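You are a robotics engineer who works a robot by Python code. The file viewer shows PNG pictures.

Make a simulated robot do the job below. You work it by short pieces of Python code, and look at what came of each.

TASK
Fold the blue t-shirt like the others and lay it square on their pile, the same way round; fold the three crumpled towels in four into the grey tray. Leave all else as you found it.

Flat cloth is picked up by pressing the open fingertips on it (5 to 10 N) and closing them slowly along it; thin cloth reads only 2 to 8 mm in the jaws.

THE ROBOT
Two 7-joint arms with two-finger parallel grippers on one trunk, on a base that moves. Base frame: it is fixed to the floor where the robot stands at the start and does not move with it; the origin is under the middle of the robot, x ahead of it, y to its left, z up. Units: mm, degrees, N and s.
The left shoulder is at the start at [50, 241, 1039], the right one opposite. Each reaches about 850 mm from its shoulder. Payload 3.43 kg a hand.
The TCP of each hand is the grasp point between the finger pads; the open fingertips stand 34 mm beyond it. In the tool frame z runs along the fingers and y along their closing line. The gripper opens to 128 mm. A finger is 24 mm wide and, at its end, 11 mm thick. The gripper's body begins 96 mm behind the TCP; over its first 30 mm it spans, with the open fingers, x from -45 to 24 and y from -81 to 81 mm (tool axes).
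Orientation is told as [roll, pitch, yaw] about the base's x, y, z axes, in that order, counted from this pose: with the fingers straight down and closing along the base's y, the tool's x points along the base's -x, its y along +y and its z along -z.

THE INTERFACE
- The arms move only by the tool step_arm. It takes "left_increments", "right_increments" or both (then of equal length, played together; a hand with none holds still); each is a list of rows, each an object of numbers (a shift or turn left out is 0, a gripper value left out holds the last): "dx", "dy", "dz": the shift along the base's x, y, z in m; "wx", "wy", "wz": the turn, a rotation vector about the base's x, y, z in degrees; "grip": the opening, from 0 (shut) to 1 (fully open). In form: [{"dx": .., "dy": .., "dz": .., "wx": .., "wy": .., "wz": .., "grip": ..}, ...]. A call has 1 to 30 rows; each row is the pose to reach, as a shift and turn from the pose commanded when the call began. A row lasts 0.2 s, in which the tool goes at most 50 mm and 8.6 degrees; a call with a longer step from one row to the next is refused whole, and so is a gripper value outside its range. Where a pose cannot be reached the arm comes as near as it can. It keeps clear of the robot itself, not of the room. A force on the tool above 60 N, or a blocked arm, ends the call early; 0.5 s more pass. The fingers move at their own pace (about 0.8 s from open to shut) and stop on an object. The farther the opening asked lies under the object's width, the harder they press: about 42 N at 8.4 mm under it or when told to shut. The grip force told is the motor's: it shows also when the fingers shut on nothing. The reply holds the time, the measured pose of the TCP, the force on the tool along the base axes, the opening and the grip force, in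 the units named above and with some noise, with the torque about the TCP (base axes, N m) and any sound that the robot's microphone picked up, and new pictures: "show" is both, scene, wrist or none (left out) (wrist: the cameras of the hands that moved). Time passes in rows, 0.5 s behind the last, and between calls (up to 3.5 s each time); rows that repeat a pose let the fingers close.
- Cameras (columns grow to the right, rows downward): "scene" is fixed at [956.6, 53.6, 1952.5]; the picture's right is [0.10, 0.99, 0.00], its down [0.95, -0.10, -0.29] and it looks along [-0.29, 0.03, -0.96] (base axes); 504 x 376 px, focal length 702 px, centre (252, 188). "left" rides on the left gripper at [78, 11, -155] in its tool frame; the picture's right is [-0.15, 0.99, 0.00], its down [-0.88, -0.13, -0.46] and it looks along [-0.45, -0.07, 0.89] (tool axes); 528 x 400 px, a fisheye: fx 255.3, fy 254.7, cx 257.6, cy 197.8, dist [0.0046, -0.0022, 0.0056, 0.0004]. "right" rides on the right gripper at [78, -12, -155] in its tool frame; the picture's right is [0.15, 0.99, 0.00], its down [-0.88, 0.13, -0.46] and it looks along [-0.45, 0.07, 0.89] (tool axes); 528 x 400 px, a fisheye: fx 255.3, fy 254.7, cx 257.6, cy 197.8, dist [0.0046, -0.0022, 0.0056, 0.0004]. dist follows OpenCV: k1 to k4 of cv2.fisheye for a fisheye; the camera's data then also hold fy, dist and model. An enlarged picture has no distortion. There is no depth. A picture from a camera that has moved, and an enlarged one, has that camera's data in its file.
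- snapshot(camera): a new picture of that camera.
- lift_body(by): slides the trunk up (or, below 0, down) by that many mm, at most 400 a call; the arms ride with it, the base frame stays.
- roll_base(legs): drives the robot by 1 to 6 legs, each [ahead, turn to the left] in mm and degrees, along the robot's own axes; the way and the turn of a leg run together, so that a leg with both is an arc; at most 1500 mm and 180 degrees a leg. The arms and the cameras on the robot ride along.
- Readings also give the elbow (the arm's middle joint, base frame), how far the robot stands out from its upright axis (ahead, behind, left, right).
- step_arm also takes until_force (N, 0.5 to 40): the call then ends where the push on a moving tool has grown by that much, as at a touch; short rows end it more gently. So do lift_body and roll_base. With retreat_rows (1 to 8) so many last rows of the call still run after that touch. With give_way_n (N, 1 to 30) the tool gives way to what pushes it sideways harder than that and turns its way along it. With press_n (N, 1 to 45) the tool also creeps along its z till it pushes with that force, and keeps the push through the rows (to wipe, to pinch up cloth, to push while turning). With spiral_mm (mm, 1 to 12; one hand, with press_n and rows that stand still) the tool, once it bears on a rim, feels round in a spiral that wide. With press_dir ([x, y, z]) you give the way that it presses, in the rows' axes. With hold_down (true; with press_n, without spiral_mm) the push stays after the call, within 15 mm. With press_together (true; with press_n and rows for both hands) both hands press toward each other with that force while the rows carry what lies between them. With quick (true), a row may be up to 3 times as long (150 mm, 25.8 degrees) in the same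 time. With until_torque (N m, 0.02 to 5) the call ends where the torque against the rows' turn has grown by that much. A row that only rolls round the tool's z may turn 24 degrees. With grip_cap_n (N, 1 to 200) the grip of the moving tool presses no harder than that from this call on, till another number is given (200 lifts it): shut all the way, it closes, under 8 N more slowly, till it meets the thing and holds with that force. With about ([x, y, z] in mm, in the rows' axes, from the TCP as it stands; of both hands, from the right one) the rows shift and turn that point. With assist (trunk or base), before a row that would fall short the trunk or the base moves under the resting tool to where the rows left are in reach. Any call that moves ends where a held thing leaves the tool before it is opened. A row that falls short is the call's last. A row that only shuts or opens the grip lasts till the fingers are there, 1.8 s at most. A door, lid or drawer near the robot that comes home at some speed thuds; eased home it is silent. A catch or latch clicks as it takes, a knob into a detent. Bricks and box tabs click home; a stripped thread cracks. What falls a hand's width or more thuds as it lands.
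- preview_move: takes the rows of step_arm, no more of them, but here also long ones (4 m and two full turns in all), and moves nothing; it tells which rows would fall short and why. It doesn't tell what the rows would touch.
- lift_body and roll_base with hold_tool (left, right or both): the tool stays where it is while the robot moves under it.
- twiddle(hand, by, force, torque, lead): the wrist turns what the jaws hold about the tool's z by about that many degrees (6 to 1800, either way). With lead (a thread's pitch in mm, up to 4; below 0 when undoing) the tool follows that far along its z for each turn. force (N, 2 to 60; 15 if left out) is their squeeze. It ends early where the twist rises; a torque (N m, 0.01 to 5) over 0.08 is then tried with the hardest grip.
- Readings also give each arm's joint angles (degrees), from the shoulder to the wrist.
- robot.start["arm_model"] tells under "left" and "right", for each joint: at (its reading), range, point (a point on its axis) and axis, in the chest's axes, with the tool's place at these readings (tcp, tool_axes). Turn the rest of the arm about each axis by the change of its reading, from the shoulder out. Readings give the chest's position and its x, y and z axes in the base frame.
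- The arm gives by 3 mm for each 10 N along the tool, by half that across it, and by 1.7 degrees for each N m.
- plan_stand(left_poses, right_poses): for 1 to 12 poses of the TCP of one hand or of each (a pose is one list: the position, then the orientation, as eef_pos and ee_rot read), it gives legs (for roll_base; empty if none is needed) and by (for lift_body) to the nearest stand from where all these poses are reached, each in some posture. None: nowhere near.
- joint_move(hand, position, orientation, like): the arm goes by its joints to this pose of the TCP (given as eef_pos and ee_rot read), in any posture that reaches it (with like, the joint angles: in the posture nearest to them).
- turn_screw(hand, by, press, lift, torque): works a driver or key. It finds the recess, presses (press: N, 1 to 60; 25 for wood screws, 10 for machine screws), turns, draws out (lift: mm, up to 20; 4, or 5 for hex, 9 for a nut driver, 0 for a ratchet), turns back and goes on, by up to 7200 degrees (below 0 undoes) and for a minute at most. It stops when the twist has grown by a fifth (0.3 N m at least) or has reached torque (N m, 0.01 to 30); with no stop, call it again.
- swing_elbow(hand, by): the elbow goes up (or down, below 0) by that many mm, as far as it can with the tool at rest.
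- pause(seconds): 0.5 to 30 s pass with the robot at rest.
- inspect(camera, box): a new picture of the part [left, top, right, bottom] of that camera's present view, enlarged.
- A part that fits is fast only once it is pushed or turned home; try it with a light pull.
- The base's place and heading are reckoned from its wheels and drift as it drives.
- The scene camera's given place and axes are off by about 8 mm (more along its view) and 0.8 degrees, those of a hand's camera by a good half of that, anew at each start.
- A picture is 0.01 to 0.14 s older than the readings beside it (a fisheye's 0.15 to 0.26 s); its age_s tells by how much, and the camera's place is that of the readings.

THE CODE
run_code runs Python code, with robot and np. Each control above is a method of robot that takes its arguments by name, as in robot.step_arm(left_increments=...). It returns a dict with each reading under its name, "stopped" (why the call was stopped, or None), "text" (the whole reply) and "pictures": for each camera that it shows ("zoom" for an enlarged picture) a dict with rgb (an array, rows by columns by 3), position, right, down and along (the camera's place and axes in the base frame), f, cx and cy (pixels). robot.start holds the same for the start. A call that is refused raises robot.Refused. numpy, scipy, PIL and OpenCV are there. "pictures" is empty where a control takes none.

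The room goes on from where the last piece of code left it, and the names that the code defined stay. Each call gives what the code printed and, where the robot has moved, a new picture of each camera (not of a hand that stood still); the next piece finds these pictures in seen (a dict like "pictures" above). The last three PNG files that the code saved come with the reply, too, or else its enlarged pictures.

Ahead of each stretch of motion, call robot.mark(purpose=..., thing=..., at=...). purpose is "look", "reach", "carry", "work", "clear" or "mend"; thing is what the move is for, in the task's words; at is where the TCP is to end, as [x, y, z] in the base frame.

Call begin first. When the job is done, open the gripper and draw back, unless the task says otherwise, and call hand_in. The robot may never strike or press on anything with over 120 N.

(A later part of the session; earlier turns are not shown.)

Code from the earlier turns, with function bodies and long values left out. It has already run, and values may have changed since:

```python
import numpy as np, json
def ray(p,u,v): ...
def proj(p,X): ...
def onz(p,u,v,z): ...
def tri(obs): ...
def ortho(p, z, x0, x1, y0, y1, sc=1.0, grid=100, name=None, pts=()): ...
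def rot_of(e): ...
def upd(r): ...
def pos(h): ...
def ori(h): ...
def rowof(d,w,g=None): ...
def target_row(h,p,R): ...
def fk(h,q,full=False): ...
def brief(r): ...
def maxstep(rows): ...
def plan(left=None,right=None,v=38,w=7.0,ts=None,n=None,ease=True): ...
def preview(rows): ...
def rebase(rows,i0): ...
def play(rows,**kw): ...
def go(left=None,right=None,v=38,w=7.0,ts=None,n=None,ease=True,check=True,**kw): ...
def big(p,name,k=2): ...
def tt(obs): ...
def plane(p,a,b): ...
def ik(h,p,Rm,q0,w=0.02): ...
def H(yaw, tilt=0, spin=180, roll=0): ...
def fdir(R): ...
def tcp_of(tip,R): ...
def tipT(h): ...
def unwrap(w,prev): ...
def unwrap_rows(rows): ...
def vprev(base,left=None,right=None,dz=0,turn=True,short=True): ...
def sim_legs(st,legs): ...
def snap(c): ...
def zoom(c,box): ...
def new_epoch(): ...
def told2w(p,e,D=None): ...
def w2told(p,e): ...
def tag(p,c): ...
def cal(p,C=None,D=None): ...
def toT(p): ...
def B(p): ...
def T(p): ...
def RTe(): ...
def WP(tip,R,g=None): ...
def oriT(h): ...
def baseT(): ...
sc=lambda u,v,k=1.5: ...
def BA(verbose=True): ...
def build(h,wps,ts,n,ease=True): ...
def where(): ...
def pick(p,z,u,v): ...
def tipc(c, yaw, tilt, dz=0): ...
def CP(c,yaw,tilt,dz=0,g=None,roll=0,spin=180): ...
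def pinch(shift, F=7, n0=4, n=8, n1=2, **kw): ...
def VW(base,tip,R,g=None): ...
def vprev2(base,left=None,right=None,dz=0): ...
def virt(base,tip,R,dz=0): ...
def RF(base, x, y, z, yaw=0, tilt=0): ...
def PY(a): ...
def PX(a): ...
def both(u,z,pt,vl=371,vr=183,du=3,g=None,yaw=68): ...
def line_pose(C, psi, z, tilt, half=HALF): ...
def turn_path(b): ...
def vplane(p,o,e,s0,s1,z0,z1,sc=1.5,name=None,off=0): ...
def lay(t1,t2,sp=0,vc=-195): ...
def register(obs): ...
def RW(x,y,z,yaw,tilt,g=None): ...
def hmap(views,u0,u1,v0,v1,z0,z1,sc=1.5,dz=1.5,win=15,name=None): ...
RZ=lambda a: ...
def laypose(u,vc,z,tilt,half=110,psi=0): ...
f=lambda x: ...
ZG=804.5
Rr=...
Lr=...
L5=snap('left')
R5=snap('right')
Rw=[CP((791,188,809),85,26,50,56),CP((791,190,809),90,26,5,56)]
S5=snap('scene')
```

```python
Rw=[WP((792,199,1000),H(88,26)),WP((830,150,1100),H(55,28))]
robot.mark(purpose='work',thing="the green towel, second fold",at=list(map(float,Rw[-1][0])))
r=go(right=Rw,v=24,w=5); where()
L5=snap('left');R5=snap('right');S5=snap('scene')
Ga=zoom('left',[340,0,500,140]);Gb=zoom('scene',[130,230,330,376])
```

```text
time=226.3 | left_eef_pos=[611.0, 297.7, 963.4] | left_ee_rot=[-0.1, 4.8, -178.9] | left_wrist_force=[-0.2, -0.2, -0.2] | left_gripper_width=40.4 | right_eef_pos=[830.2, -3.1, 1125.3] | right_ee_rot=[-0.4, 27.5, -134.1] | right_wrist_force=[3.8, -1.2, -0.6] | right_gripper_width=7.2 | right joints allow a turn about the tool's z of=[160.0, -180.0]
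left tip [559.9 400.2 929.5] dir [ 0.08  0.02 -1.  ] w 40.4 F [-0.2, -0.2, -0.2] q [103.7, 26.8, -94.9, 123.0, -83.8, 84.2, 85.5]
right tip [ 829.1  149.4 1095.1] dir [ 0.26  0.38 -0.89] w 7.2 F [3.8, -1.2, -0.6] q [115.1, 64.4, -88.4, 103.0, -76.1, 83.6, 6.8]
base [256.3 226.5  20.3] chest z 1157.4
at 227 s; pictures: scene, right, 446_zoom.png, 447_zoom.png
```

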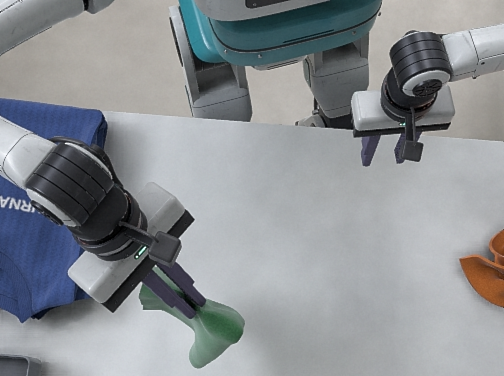

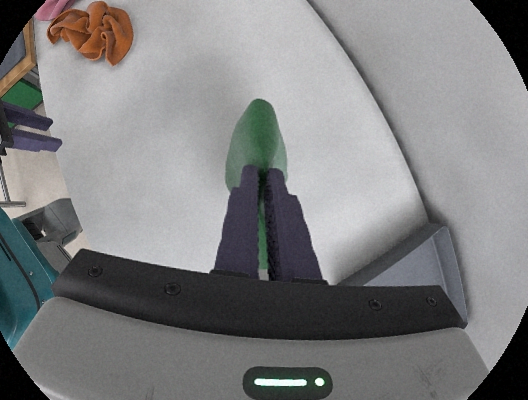

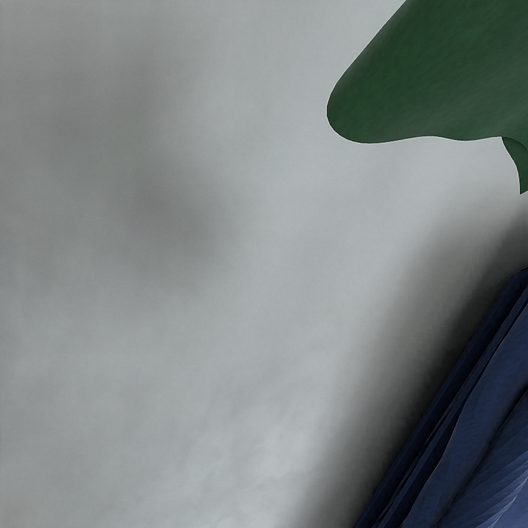

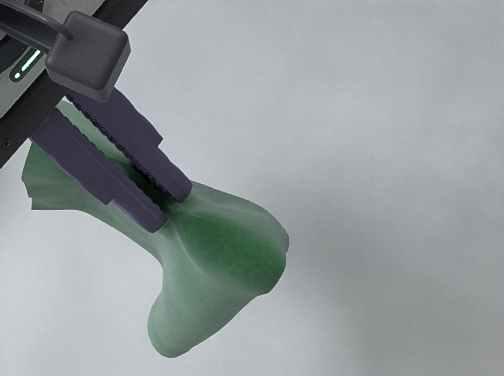

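```python
Rw=[WP((980,-140,1120),H(8,38)),WP((1030,-385,1088),H(-10,45))]
Rl=[WP((1032,-352,1012),H(-6,41)),WP((1034,-262,917),H(-2,33,roll=-14)),WP((1036,-174,832),H(0,27,roll=-28))]
t=preview(plan(right=Rw+Rl)); print(t); assert 'every' in t
robot.mark(purpose='carry',thing="the folded green towel, into the grey tray",at=list(map(float,Rl[-1][0])))
r=go(right=Rw+Rl,v=28,w=6); where()
R5=snap('right');Ga=zoom('right',[200,60,480,300]);big(Ga,'a.png',1.6)
ortho(toT(R5),815,870,1200,-450,-70,2,20,'b.png');
```

```text
every row is in reach
time=232.6 | left_eef_pos=[610.9, 297.5, 963.3] | left_ee_rot=[-0.1, 4.8, -178.9] | left_wrist_force=[-0.2, -0.3, 0.0] | left_gripper_width=40.4 | right_eef_pos=[930.0, -469.0, 1134.6] | right_ee_rot=[0.2, 42.7, 166.2] | right_wrist_force=[0.5, 0.2, -3.5] | right_gripper_width=7.2 | right joints allow a turn about the tool's z of=[170.0, -170.0]
time=237.1 | left_eef_pos=[611.0, 297.5, 963.6] | left_ee_rot=[-0.1, 4.8, -178.9] | left_wrist_force=[-0.9, 0.3, 0.0] | left_gripper_width=40.4 | right_eef_pos=[981.8, -327.4, 858.4] | right_ee_rot=[30.7, 24.0, -175.5] | right_wrist_force=[-0.2, -0.8, -1.7] | right_gripper_width=7.2 | right joints allow a turn about the tool's z of=[140.0, -210.0]
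left tip [559.9 400.  929.7] dir [ 0.08  0.02 -1.  ] w 40.4 F [-0.9, 0.3, 0.0] q [103.8, 26.8, -94.9, 123.0, -83.7, 84.2, 85.5]
right tip [1035.9 -174.6  831.7] dir [ 0.46 -0.42 -0.79] w 7.2 F [-0.2, -0.8, -1.7] q [87.6, 58.0, -109.7, 63.0, -121.9, 59.8, 35.1]
base [256.3 226.5  20.3] chest z 1157.3
at 237 s; pictures: scene, right, a.png, b.png
```

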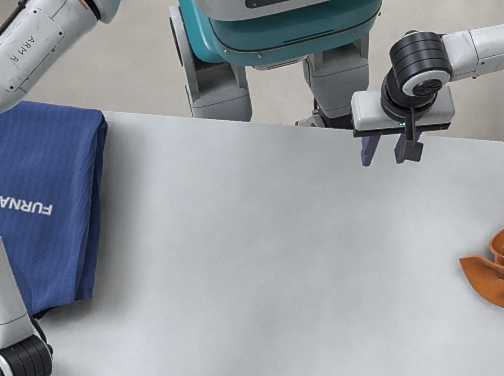

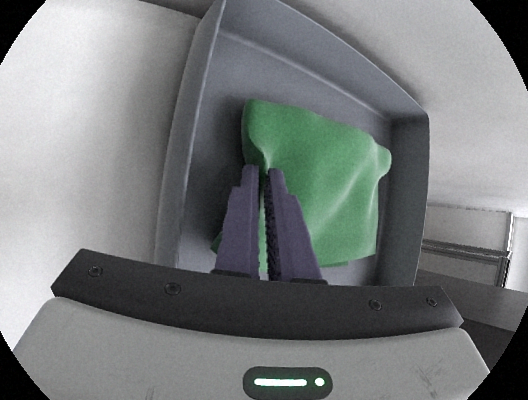

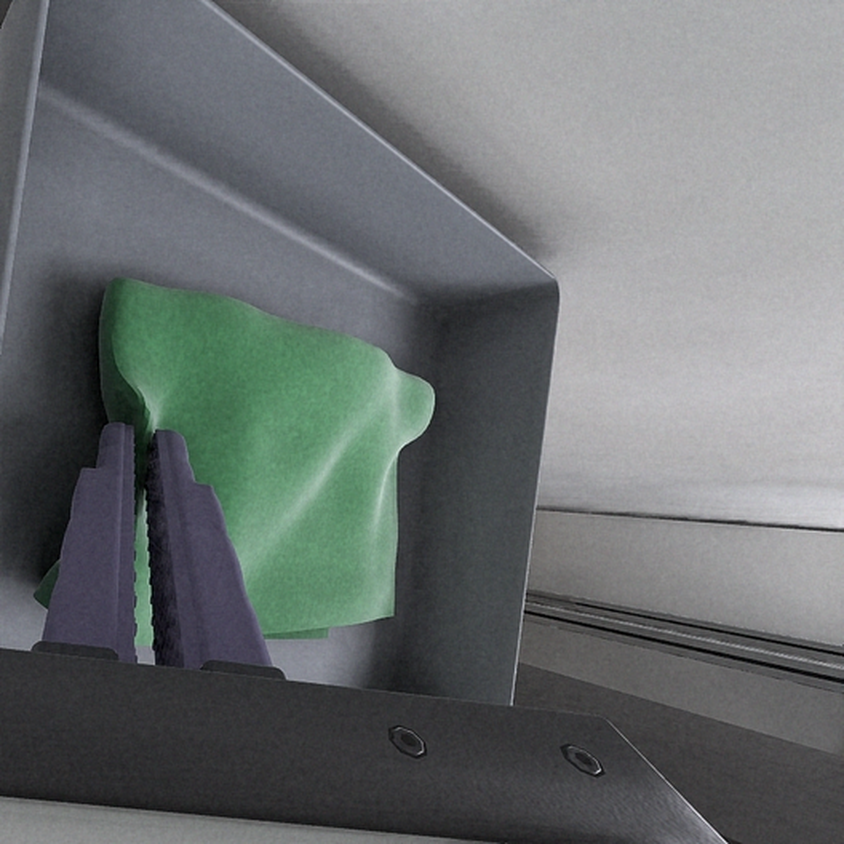

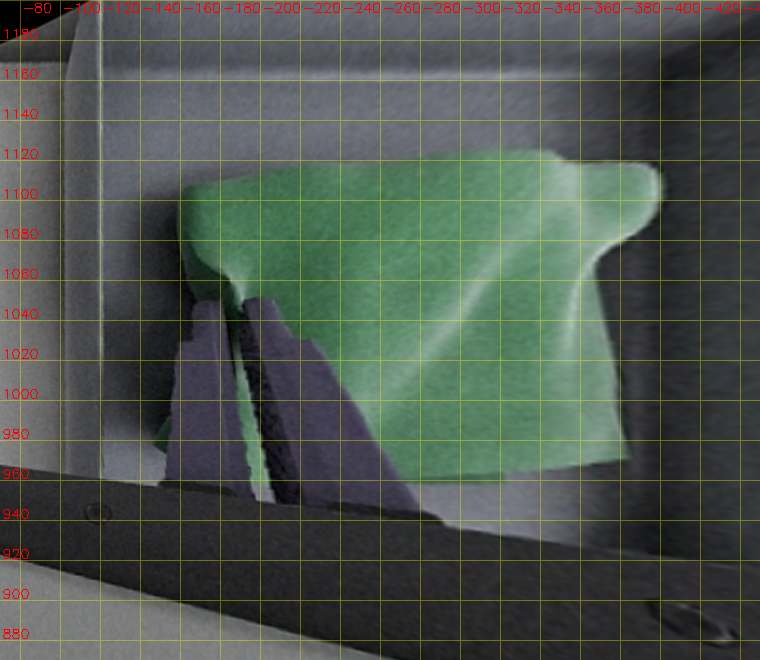

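```python
Ga=zoom('right',[310,200,395,285]);Gb=zoom('right',[330,120,410,200]);Gc=zoom('right',[195,200,275,280])
```

```text
at 237 s; pictures: 456_zoom.png, 457_zoom.png, 458_zoom.png
```

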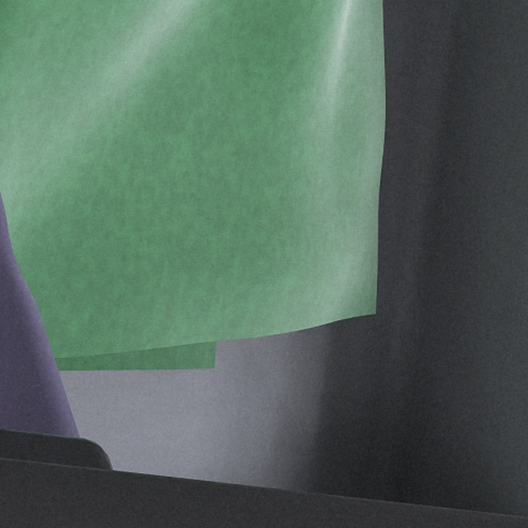

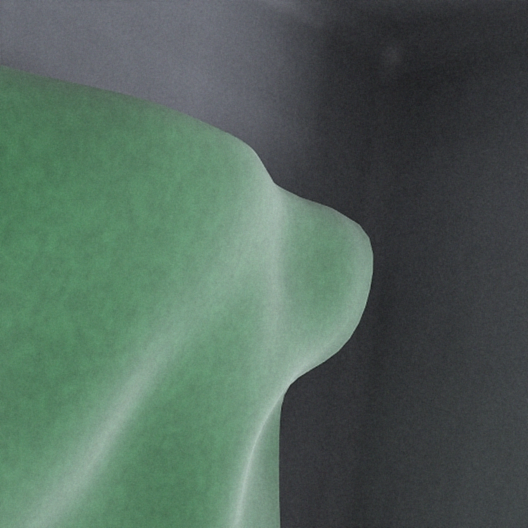

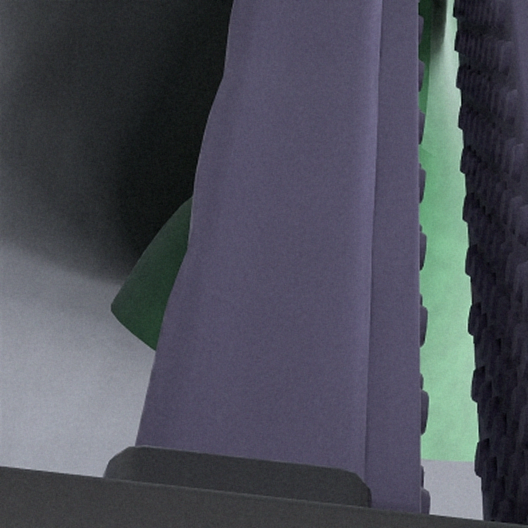

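```python
Rr=[WP((1036,-179,834),H(0,27,roll=-28),26),WP((1030,-140,880),H(0,28,roll=-26),30),WP((985,-170,985),H(-8,38,roll=-6),40)]
robot.mark(purpose='clear',thing="the green towel in the tray",at=list(map(float,Rr[-1][0])))
r=go(right=Rr,ts=np.array([0.35,0.62,1]),n=12); where()
R6=snap('right');Gd=zoom('right',[260,110,440,290]);big(Gd,'a.png',1.6)
ortho(toT(R6),825,870,1200,-450,-70,2,20,'b.png');
```

```text
time=240.0 | left_eef_pos=[611.0, 297.6, 963.5] | left_ee_rot=[-0.1, 4.8, -178.9] | left_wrist_force=[-0.6, 0.1, 0.4] | left_gripper_width=40.4 | right_eef_pos=[926.7, -321.6, 1011.7] | right_ee_rot=[7.6, 37.5, 167.7] | right_wrist_force=[1.8, -2.6, -4.2] | right_gripper_width=37.6 | right joints allow a turn about the tool's z of=[130.0, -210.0]
left tip [559.9 400.1 929.6] dir [ 0.08  0.02 -1.  ] w 40.4 F [-0.6, 0.1, 0.4] q [103.7, 26.8, -94.9, 123.0, -83.7, 84.2, 85.5]
right tip [ 985.1 -169.   985. ] dir [ 0.59 -0.17 -0.79] w 37.6 F [1.8, -2.6, -4.2] q [102.7, 82.0, -97.2, 90.1, -115.7, 68.4, 38.4]
base [256.3 226.5  20.3] chest z 1157.3
at 240 s; pictures: scene, right, a.png, b.png
```

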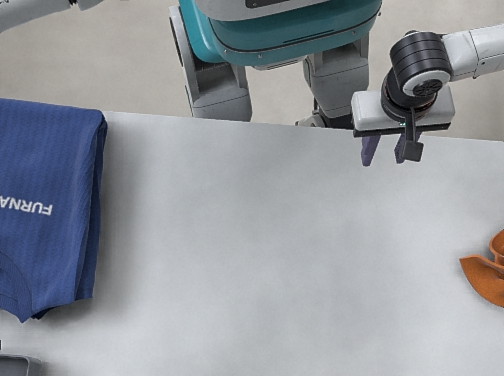

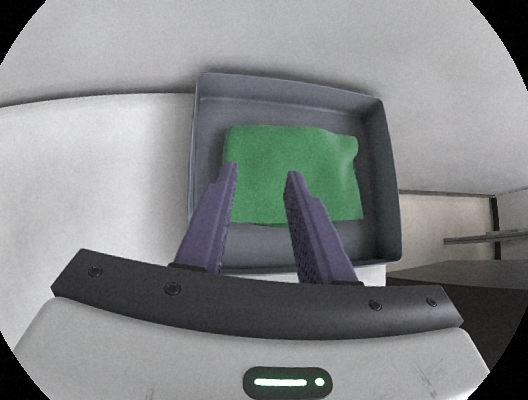

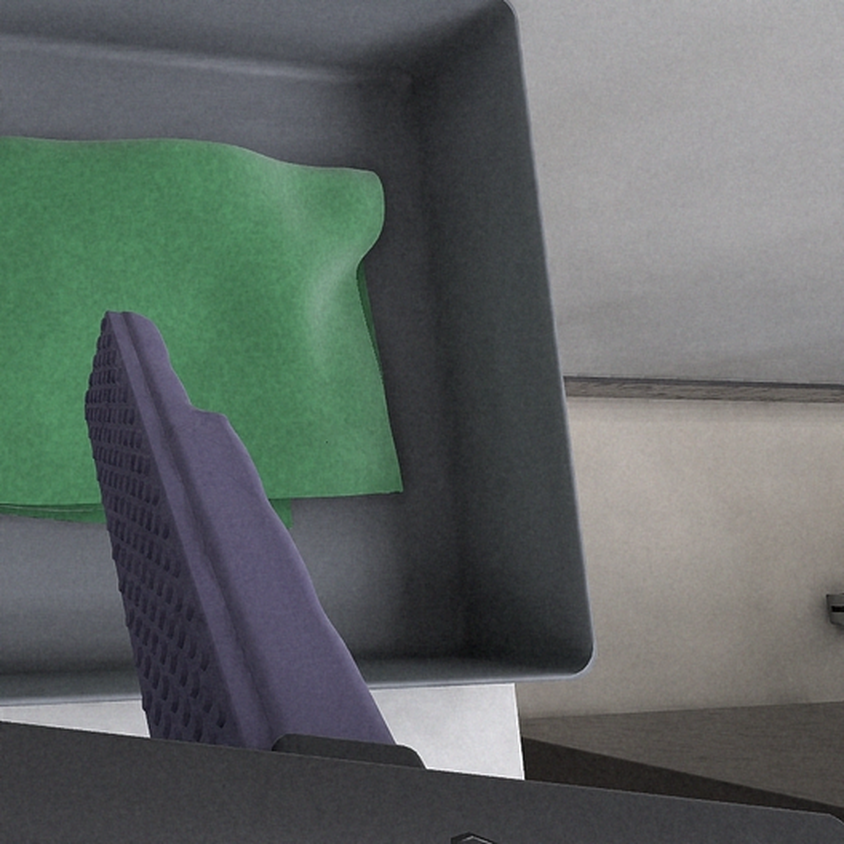

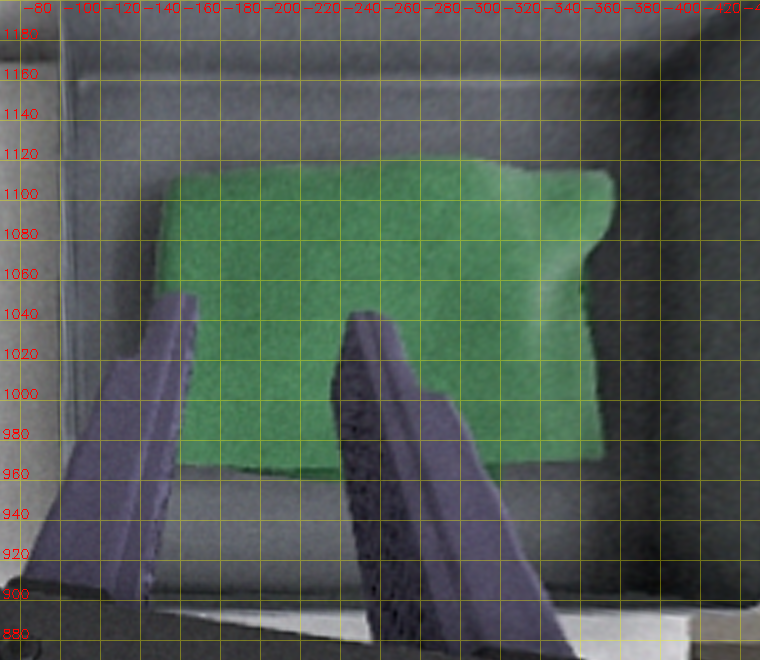

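```python
print('lower',tt([(Ga,215,368),(Gd,*sc(290,528,1.6))]),'upper',tt([(Ga,376,314),(Gd,*sc(402,492,1.6))]),'bulge',tt([(Gb,372,250),(Gd,*sc(381,180,1.6))]),'notch',tt([(Gb,286,388),(Gd,*sc(360,265,1.6))]))
Ge=zoom('right',[215,190,375,250]);big(Ge,'a.png',1.8)
```

```text
lower (array([ 956., -327.,  813.]), [0.1, 0.1]) upper (array([ 971., -376.,  820.]), [0.1, 0.1]) bulge (array([1105., -372.,  831.]), [1.0, 1.0]) notch (array([1071., -368.,  817.]), [0.8, 0.8])
at 240 s; pictures: a.png
```

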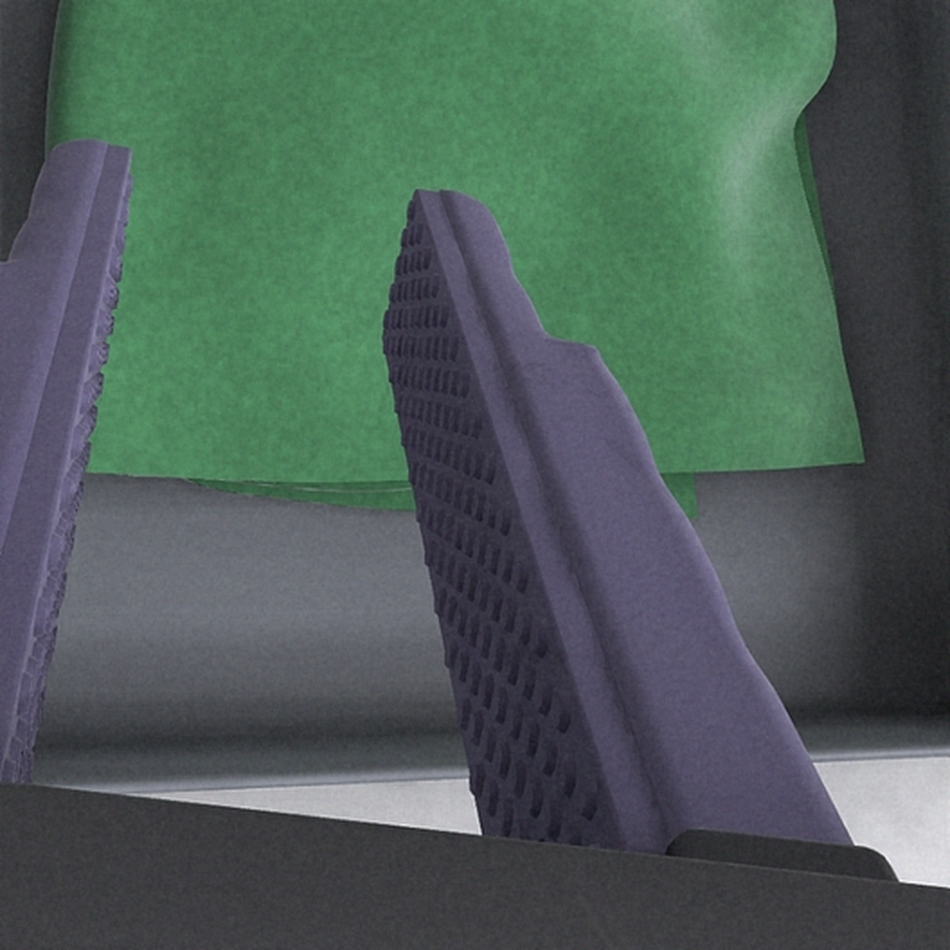

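```python
register([('trayNR',Gd,*sc(596,676,1.6)),('trayFL',R6,198,72),('trayFR',R6,384,99)])
print(onz(toT(R6),223,150,820).round(0),onz(toT(R6),190,200,870).round(0))
Rw=[CP((1036,-167,815),0,25,70,50),CP((1036,-167,815),0,25,8,50)]
robot.mark(purpose='mend',thing="the green towel's second fold",at=list(map(float,Rw[-1][0])))
r=go(right=Rw,v=26); where()
Ga=zoom('right',[150,70,400,290]);big(Ga,'a.png',1.5)
```

```text
drift change [-11.12 -10.56   0.69] res [-0.3 -0.4  0.7  0.7 -0.6  0.7]
[1069. -151.  820.] [ 984. -110.  870.]
time=242.2 | left_eef_pos=[610.9, 297.6, 963.5] | left_ee_rot=[-0.1, 4.8, -178.9] | left_wrist_force=[-0.6, 0.0, 0.4] | left_gripper_width=40.4 | right_eef_pos=[996.1, -333.2, 857.7] | right_ee_rot=[0.1, 25.1, 170.6] | right_wrist_force=[0.6, -0.9, -0.8] | right_gripper_width=50.0 | right joints allow a turn about the tool's z of=[160.0, -170.0]
left tip [548.6 391.3 929.6] dir [ 0.08  0.02 -1.  ] w 40.4 F [-0.6, 0.0, 0.4] q [103.7, 26.8, -94.9, 123.1, -83.8, 84.2, 85.5]
right tip [1045.3 -167.   826.9] dir [ 0.42 -0.   -0.91] w 50.0 F [0.6, -0.9, -0.8] q [82.8, 59.2, -98.0, 43.8, -84.9, 52.6, 5.9]
base [247.2 214.2  21. ] chest z 1157.7
at 242 s; pictures: scene, right, a.png
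```

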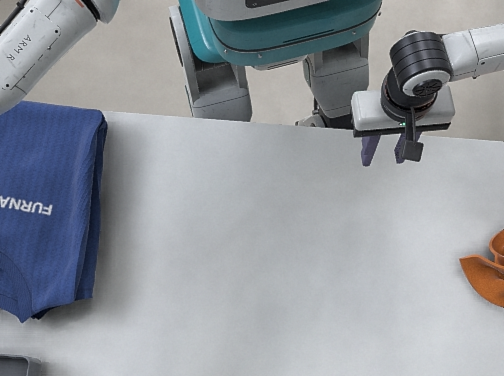

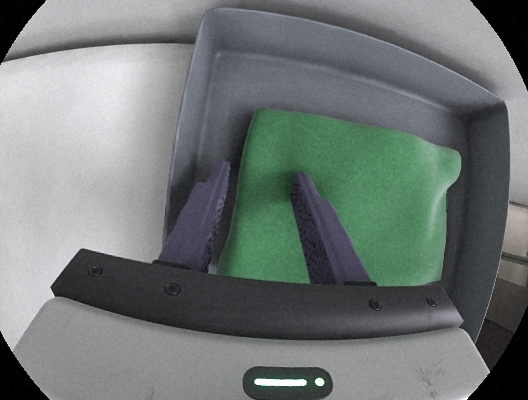

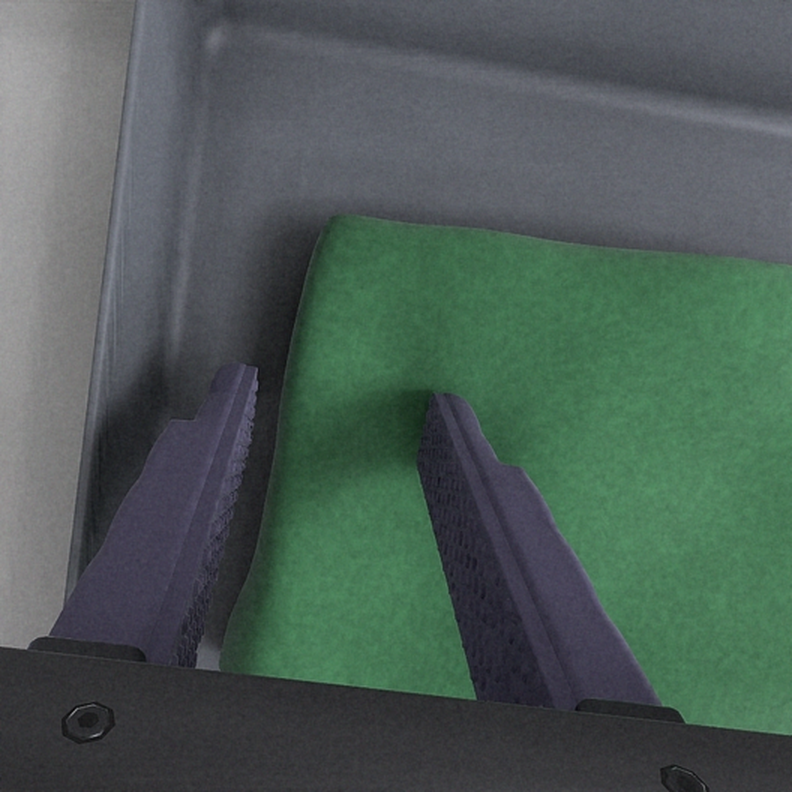

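```python
where()
p=snap('right')
```

```text
left tip [548.6 391.3 929.6] dir [ 0.08  0.02 -1.  ] w 40.4 F [-0.6, 0.0, 0.4] q [103.7, 26.8, -94.9, 123.1, -83.8, 84.2, 85.5]
right tip [1045.3 -167.   826.9] dir [ 0.42 -0.   -0.91] w 50.0 F [0.6, -0.9, -0.8] q [82.8, 59.2, -98.0, 43.8, -84.9, 52.6, 5.9]
base [247.2 214.2  21. ] chest z 1157.7
at 242 s; pictures: none, as the robot has not moved
```

```python
p=snap('right'); big(p,'a.png',2)
ortho(toT(p),812,880,1190,-440,-80,2.2,50,'b.png')
print(toT(p)['position'])
```

```text
[1033.12881423 -153.50664883 1025.00608451]
at 242 s; pictures: a.png, b.png
```

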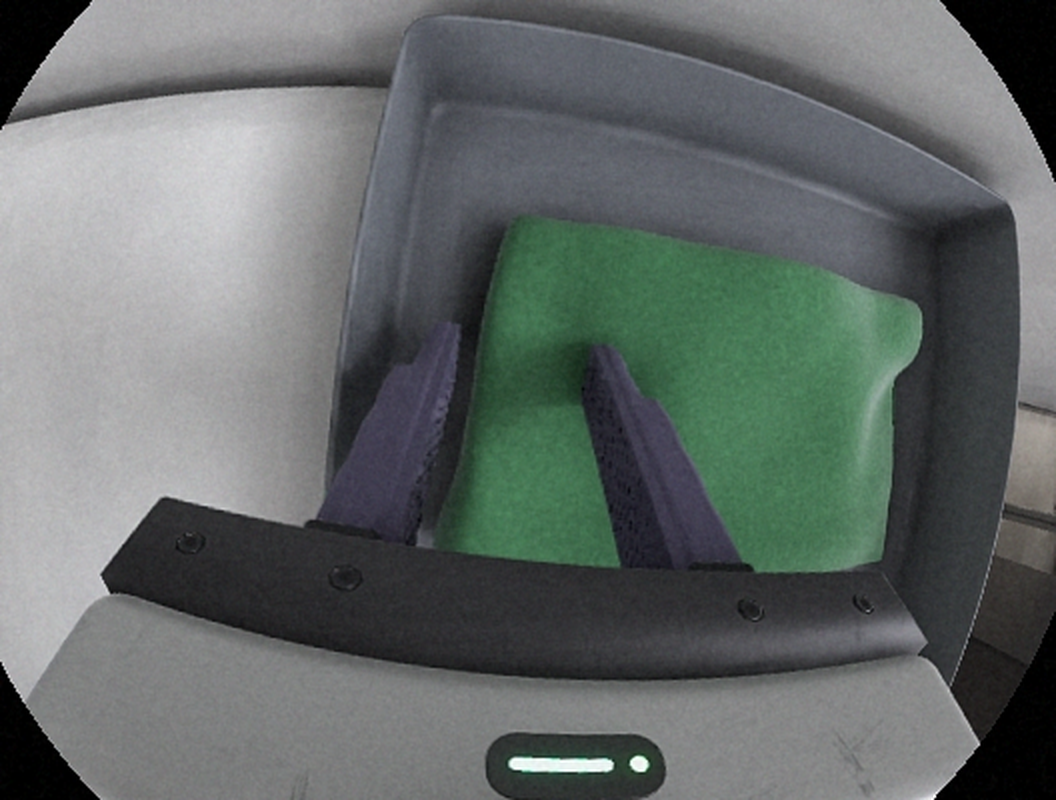

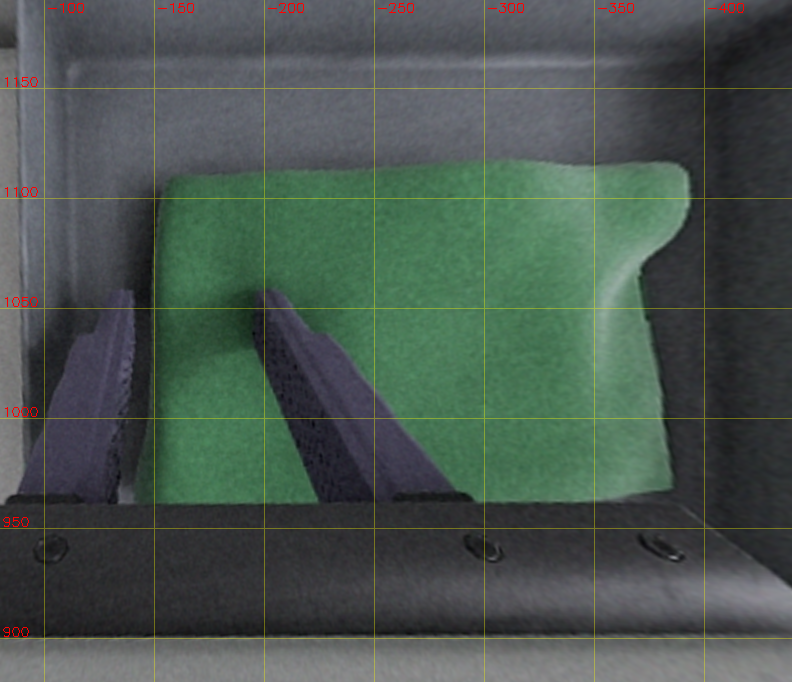

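```python
robot.mark(purpose='mend',thing='green towel: even the last fold',at=[round(float(x)) for x in B(tcp_of(np.array([1045,-145,835.]),H(0,25)))])
r=pinch({'right':(0,-22)},F=5,n0=2)
where()
p=snap('right'); big(p,'a.png',2)
ortho(toT(p),812,880,1190,-440,-80,2.2,50,'b.png')
```

```text
time=245.1 | left_eef_pos=[610.5, 298.0, 963.6] | left_ee_rot=[-0.1, 4.8, -178.9] | left_wrist_force=[-0.5, 0.1, 0.4] | left_gripper_width=40.4 | right_eef_pos=[993.1, -353.4, 851.3] | right_ee_rot=[-0.1, 25.3, 170.5] | right_wrist_force=[2.3, 1.9, 3.9] | right_gripper_width=8.0 | left_mean force=[-0.51, 0.12, 0.36] | right_mean force=[1.7, 1.28, 3.76] | right joints allow a turn about the tool's z of=[170.0, -170.0]
left tip [548.1 391.7 929.7] dir [ 0.08  0.02 -1.  ] w 40.4 F [-0.5, 0.1, 0.4] q [103.7, 26.8, -94.9, 123.1, -83.8, 84.2, 85.5]
right tip [1045.8 -187.3  820.6] dir [ 0.43  0.   -0.9 ] w 8.0 F [2.3, 1.9, 3.9] q [80.6, 58.5, -96.2, 38.3, -81.7, 52.2, -0.1]
base [247.2 214.2  21. ] chest z 1157.7
at 245 s; pictures: scene, right, a.png, b.png
```

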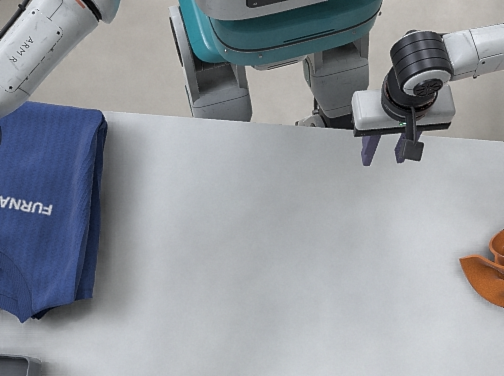

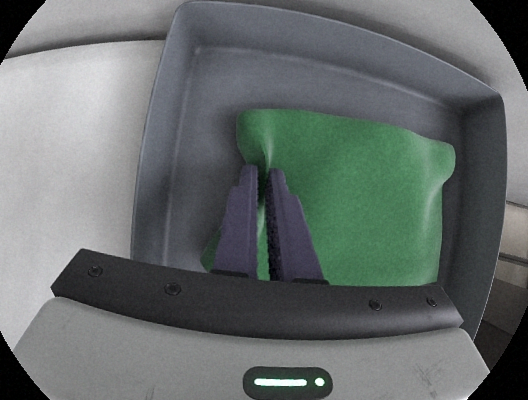

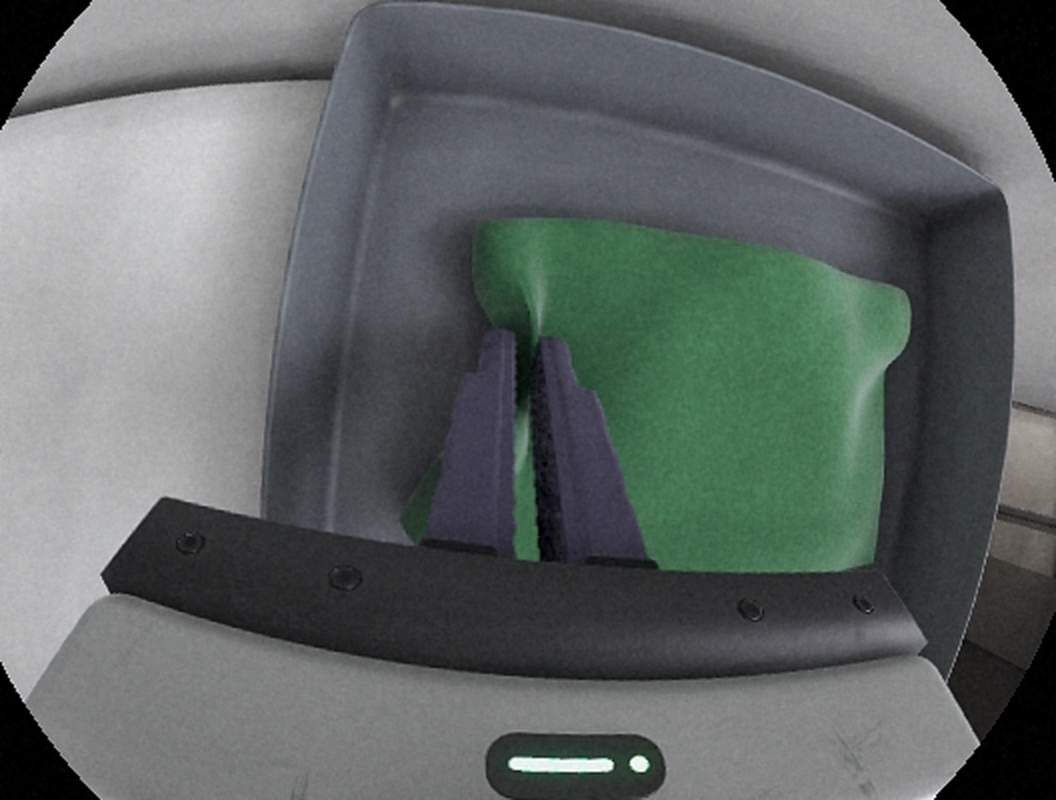

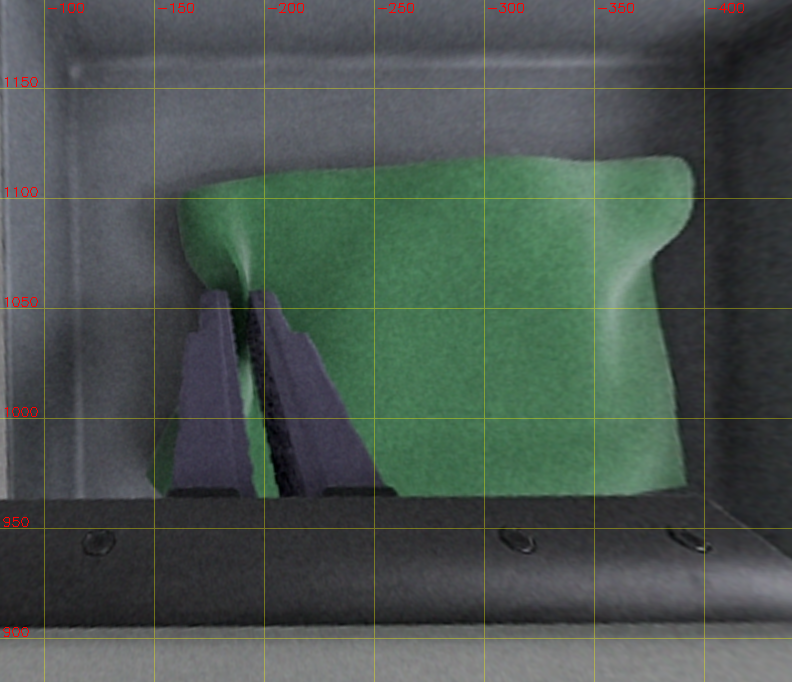

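```python
r=go(right=[WP(np.array([1045,-178,834.]),H(0,25)),WP(np.array([1045,-146,838.]),H(0,25))],v=14)
where()
p=snap('right'); big(p,'a.png',2)
ortho(toT(p),812,880,1190,-440,-80,2.2,50,'b.png')
```

```text
time=246.5 | left_eef_pos=[611.0, 297.6, 963.6] | left_ee_rot=[-0.1, 4.8, -178.9] | left_wrist_force=[-0.7, 0.0, 0.2] | left_gripper_width=40.4 | right_eef_pos=[998.6, -314.2, 864.8] | right_ee_rot=[0.4, 24.9, 170.7] | right_wrist_force=[0.6, -0.4, -2.3] | right_gripper_width=8.0 | right joints allow a turn about the tool's z of=[160.0, -180.0]
left tip [548.7 391.3 929.7] dir [ 0.08  0.02 -1.  ] w 40.4 F [-0.7, 0.0, 0.2] q [103.7, 26.8, -94.9, 123.0, -83.8, 84.2, 85.5]
right tip [1044.4 -148.   834. ] dir [ 0.42 -0.   -0.91] w 8.0 F [0.6, -0.4, -2.3] q [84.3, 59.2, -98.4, 47.5, -88.0, 53.8, 10.6]
base [247.2 214.2  21. ] chest z 1157.7
at 247 s; pictures: scene, right, a.png, b.png
```

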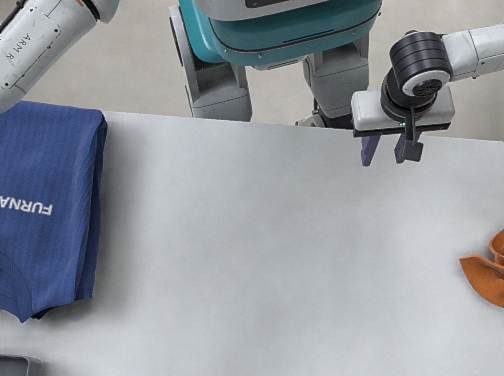

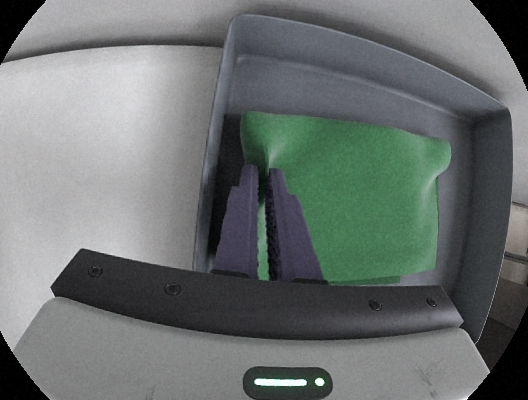

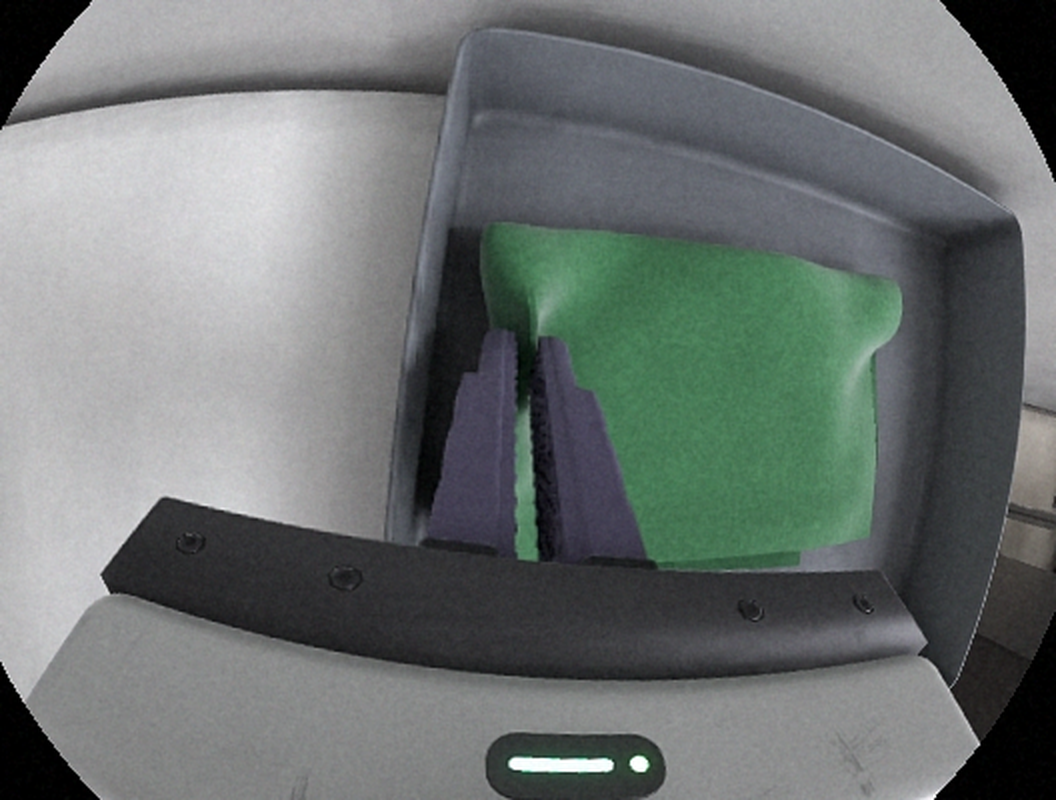

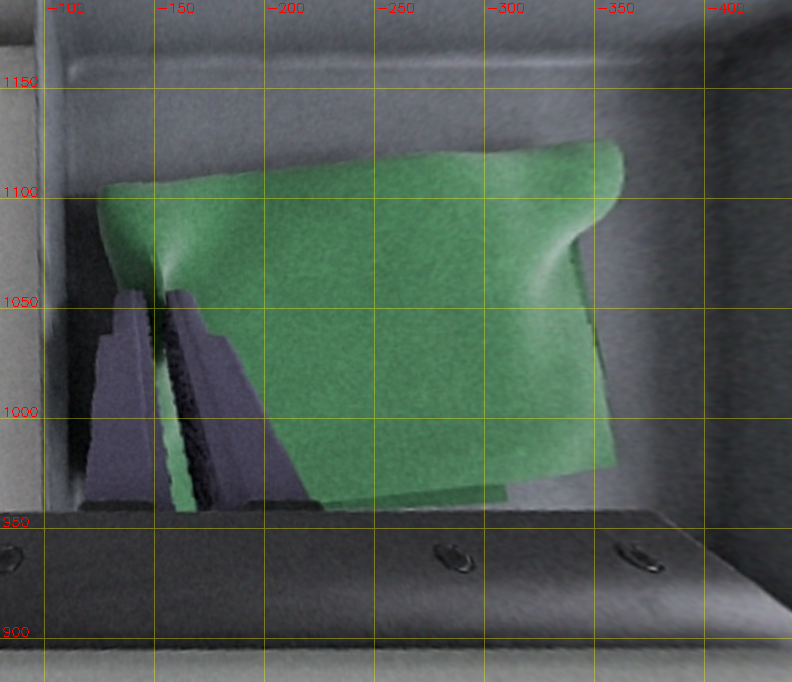

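```python
b=baseT()
for u in (1040,1020):
  for yaw,tilt in [(0,25),(0,35),(0,45),(-10,35),(-10,45),(0,55)]:
    t=vprev2(b,right=[(np.array([u,-270,960.]),H(yaw/2,(25+tilt)/2)),(np.array([u,-378,1058.]),H(yaw,tilt)),(np.array([u,-370,1020.]),H(yaw,tilt)),(np.array([u,-250,965.]),H(0,30))])
    print(u,yaw,tilt,t[:200])
z=zoom('right',[330,200,480,310]); big(z,'a.png',1.5)
```

```text
1040 0 25 right hand would fall short: row 2, 3, 4 (row 2: the arm is stretched; short by 145.0 mm and 0.0 degrees; another posture of the arm reaches the last pose)
1040 0 35 right hand would fall short: row 2, 3, 4 (row 2: the arm is stretched; short by 81.0 mm and 3.0 degrees; another posture of the arm reaches the last pose)
1040 0 45 every row is in reach
1040 -10 35 right hand would fall short: row 2, 3 (row 2: the arm is stretched; short by 54.0 mm and 2.0 degrees; another posture of the arm reaches the last pose)
1040 -10 45 every row is in reach
1040 0 55 every row is in reach
1020 0 25 right hand would fall short: row 2, 3, 4 (row 2: the arm is stretched; short by 105.0 mm and 0.0 degrees; another posture of the arm reaches the last pose)
1020 0 35 right hand would fall short: row 2, 3 (row 2: the arm is stretched; short by 39.0 mm and 1.0 degrees; another posture of the arm reaches the last pose)
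1020 0 45 every row is in reach
1020 -10 35 right hand would fall short: row 2 (row 2: the arm is stretched; short by 8.0 mm and 0.0 degrees; another posture of the arm reaches the last pose)
1020 -10 45 every row is in reach
1020 0 55 every row is in reach
at 247 s; pictures: scene, a.png
```

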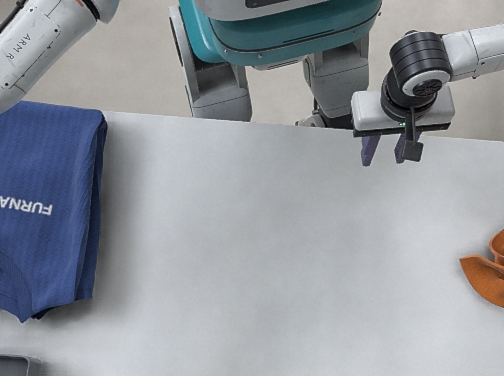

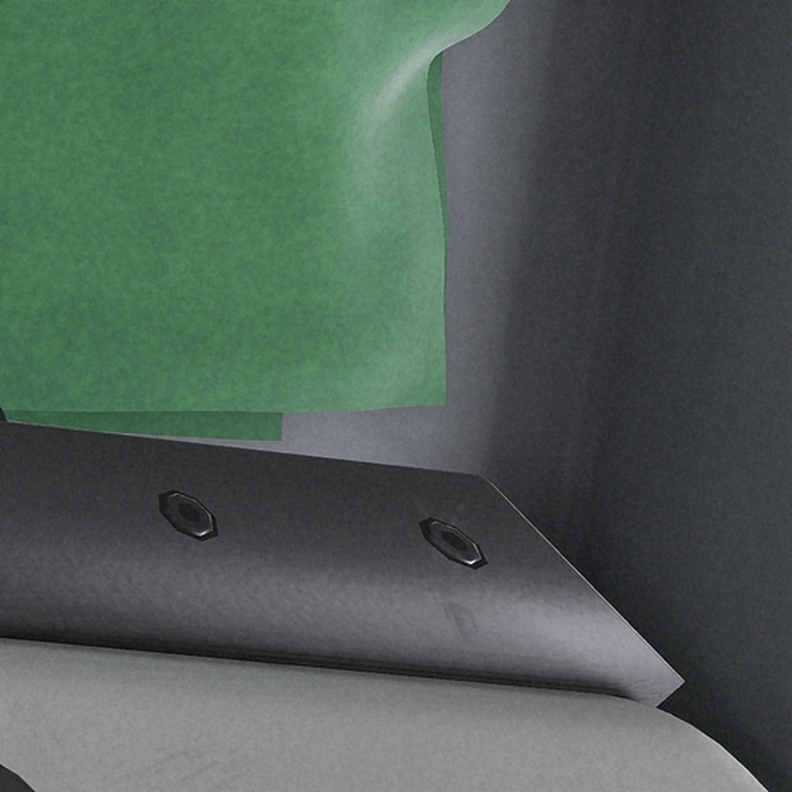

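```python
robot.mark(purpose='mend',thing='green towel: lift and lay again with the ends even',at=[round(float(x)) for x in B(tcp_of(np.array([1035,-375,1052.]),H(0,45)))])
r=go(right=[WP(np.array([1042,-190,885.]),H(0,29)),WP(np.array([1040,-260,960.]),H(0,37)),WP(np.array([1037,-330,1035.]),H(0,44)),WP(np.array([1035,-372,1052.]),H(0,45))],v=26)
where()
p=snap('right'); big(p,'a.png',2)
ortho(toT(p),812,880,1190,-440,-80,2.2,50,'b.png')
```

```text
time=250.9 | left_eef_pos=[611.0, 297.5, 963.5] | left_ee_rot=[-0.1, 4.8, -178.9] | left_wrist_force=[-0.5, 0.1, 0.4] | left_gripper_width=40.4 | right_eef_pos=[942.2, -533.2, 1075.5] | right_ee_rot=[-0.2, 44.7, 170.0] | right_wrist_force=[2.9, -2.3, -3.1] | right_gripper_width=7.6 | right joints allow a turn about the tool's z of=[200.0, -140.0]
left tip [548.7 391.2 929.6] dir [ 0.08  0.02 -1.  ] w 40.4 F [-0.5, 0.1, 0.4] q [103.7, 26.8, -94.9, 123.1, -83.8, 84.2, 85.5]
right tip [1035.  -373.2 1051.3] dir [ 0.7  -0.   -0.71] w 7.6 F [2.9, -2.3, -3.1] q [102.7, 71.9, -82.2, 25.9, -85.6, 62.2, -29.4]
base [247.2 214.2  21. ] chest z 1157.7
at 251 s; pictures: scene, right, a.png, b.png
```

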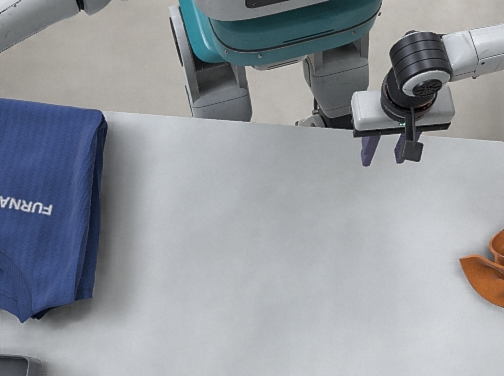

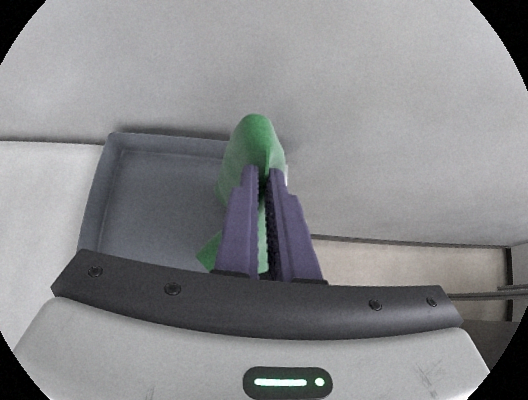

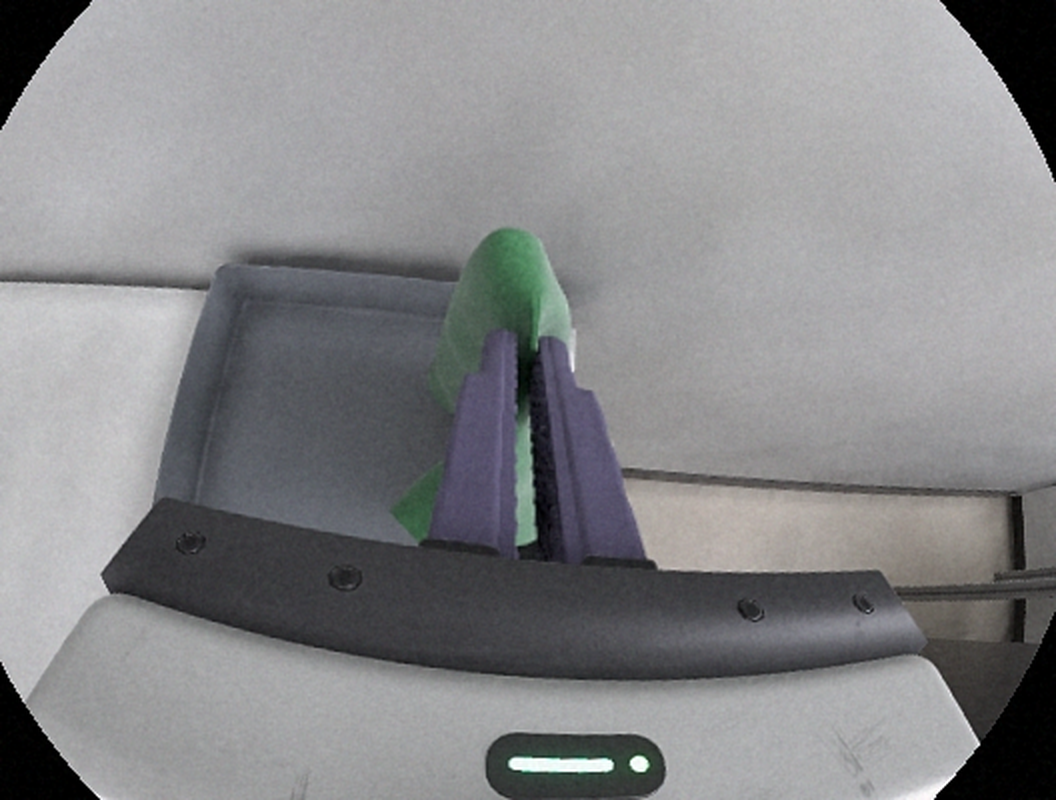

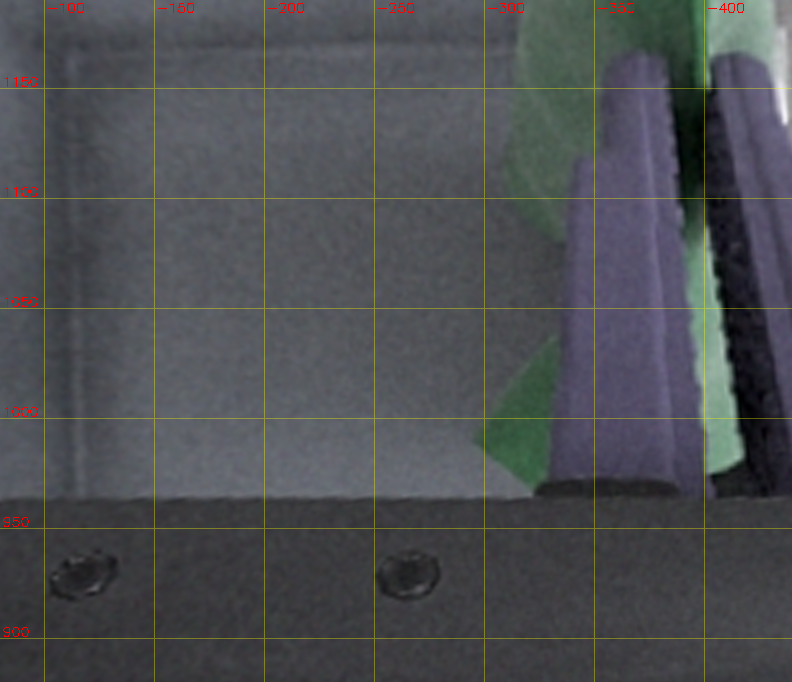

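```python
z=zoom('right',[170,160,330,300]); big(z,'a.png',1.3)
GH1=snap('right'); print(toT(GH1)['position'])
for zz in (804,830,860,900): print(zz, onz(toT(GH1),195,256,zz).round())
```

```text
[ 957.4648447  -360.07483623 1234.11618125]
804 [ 989. -295.  804.]
830 [ 987. -299.  830.]
860 [ 985. -303.  860.]
900 [ 982. -309.  900.]
at 252 s; pictures: a.png
```

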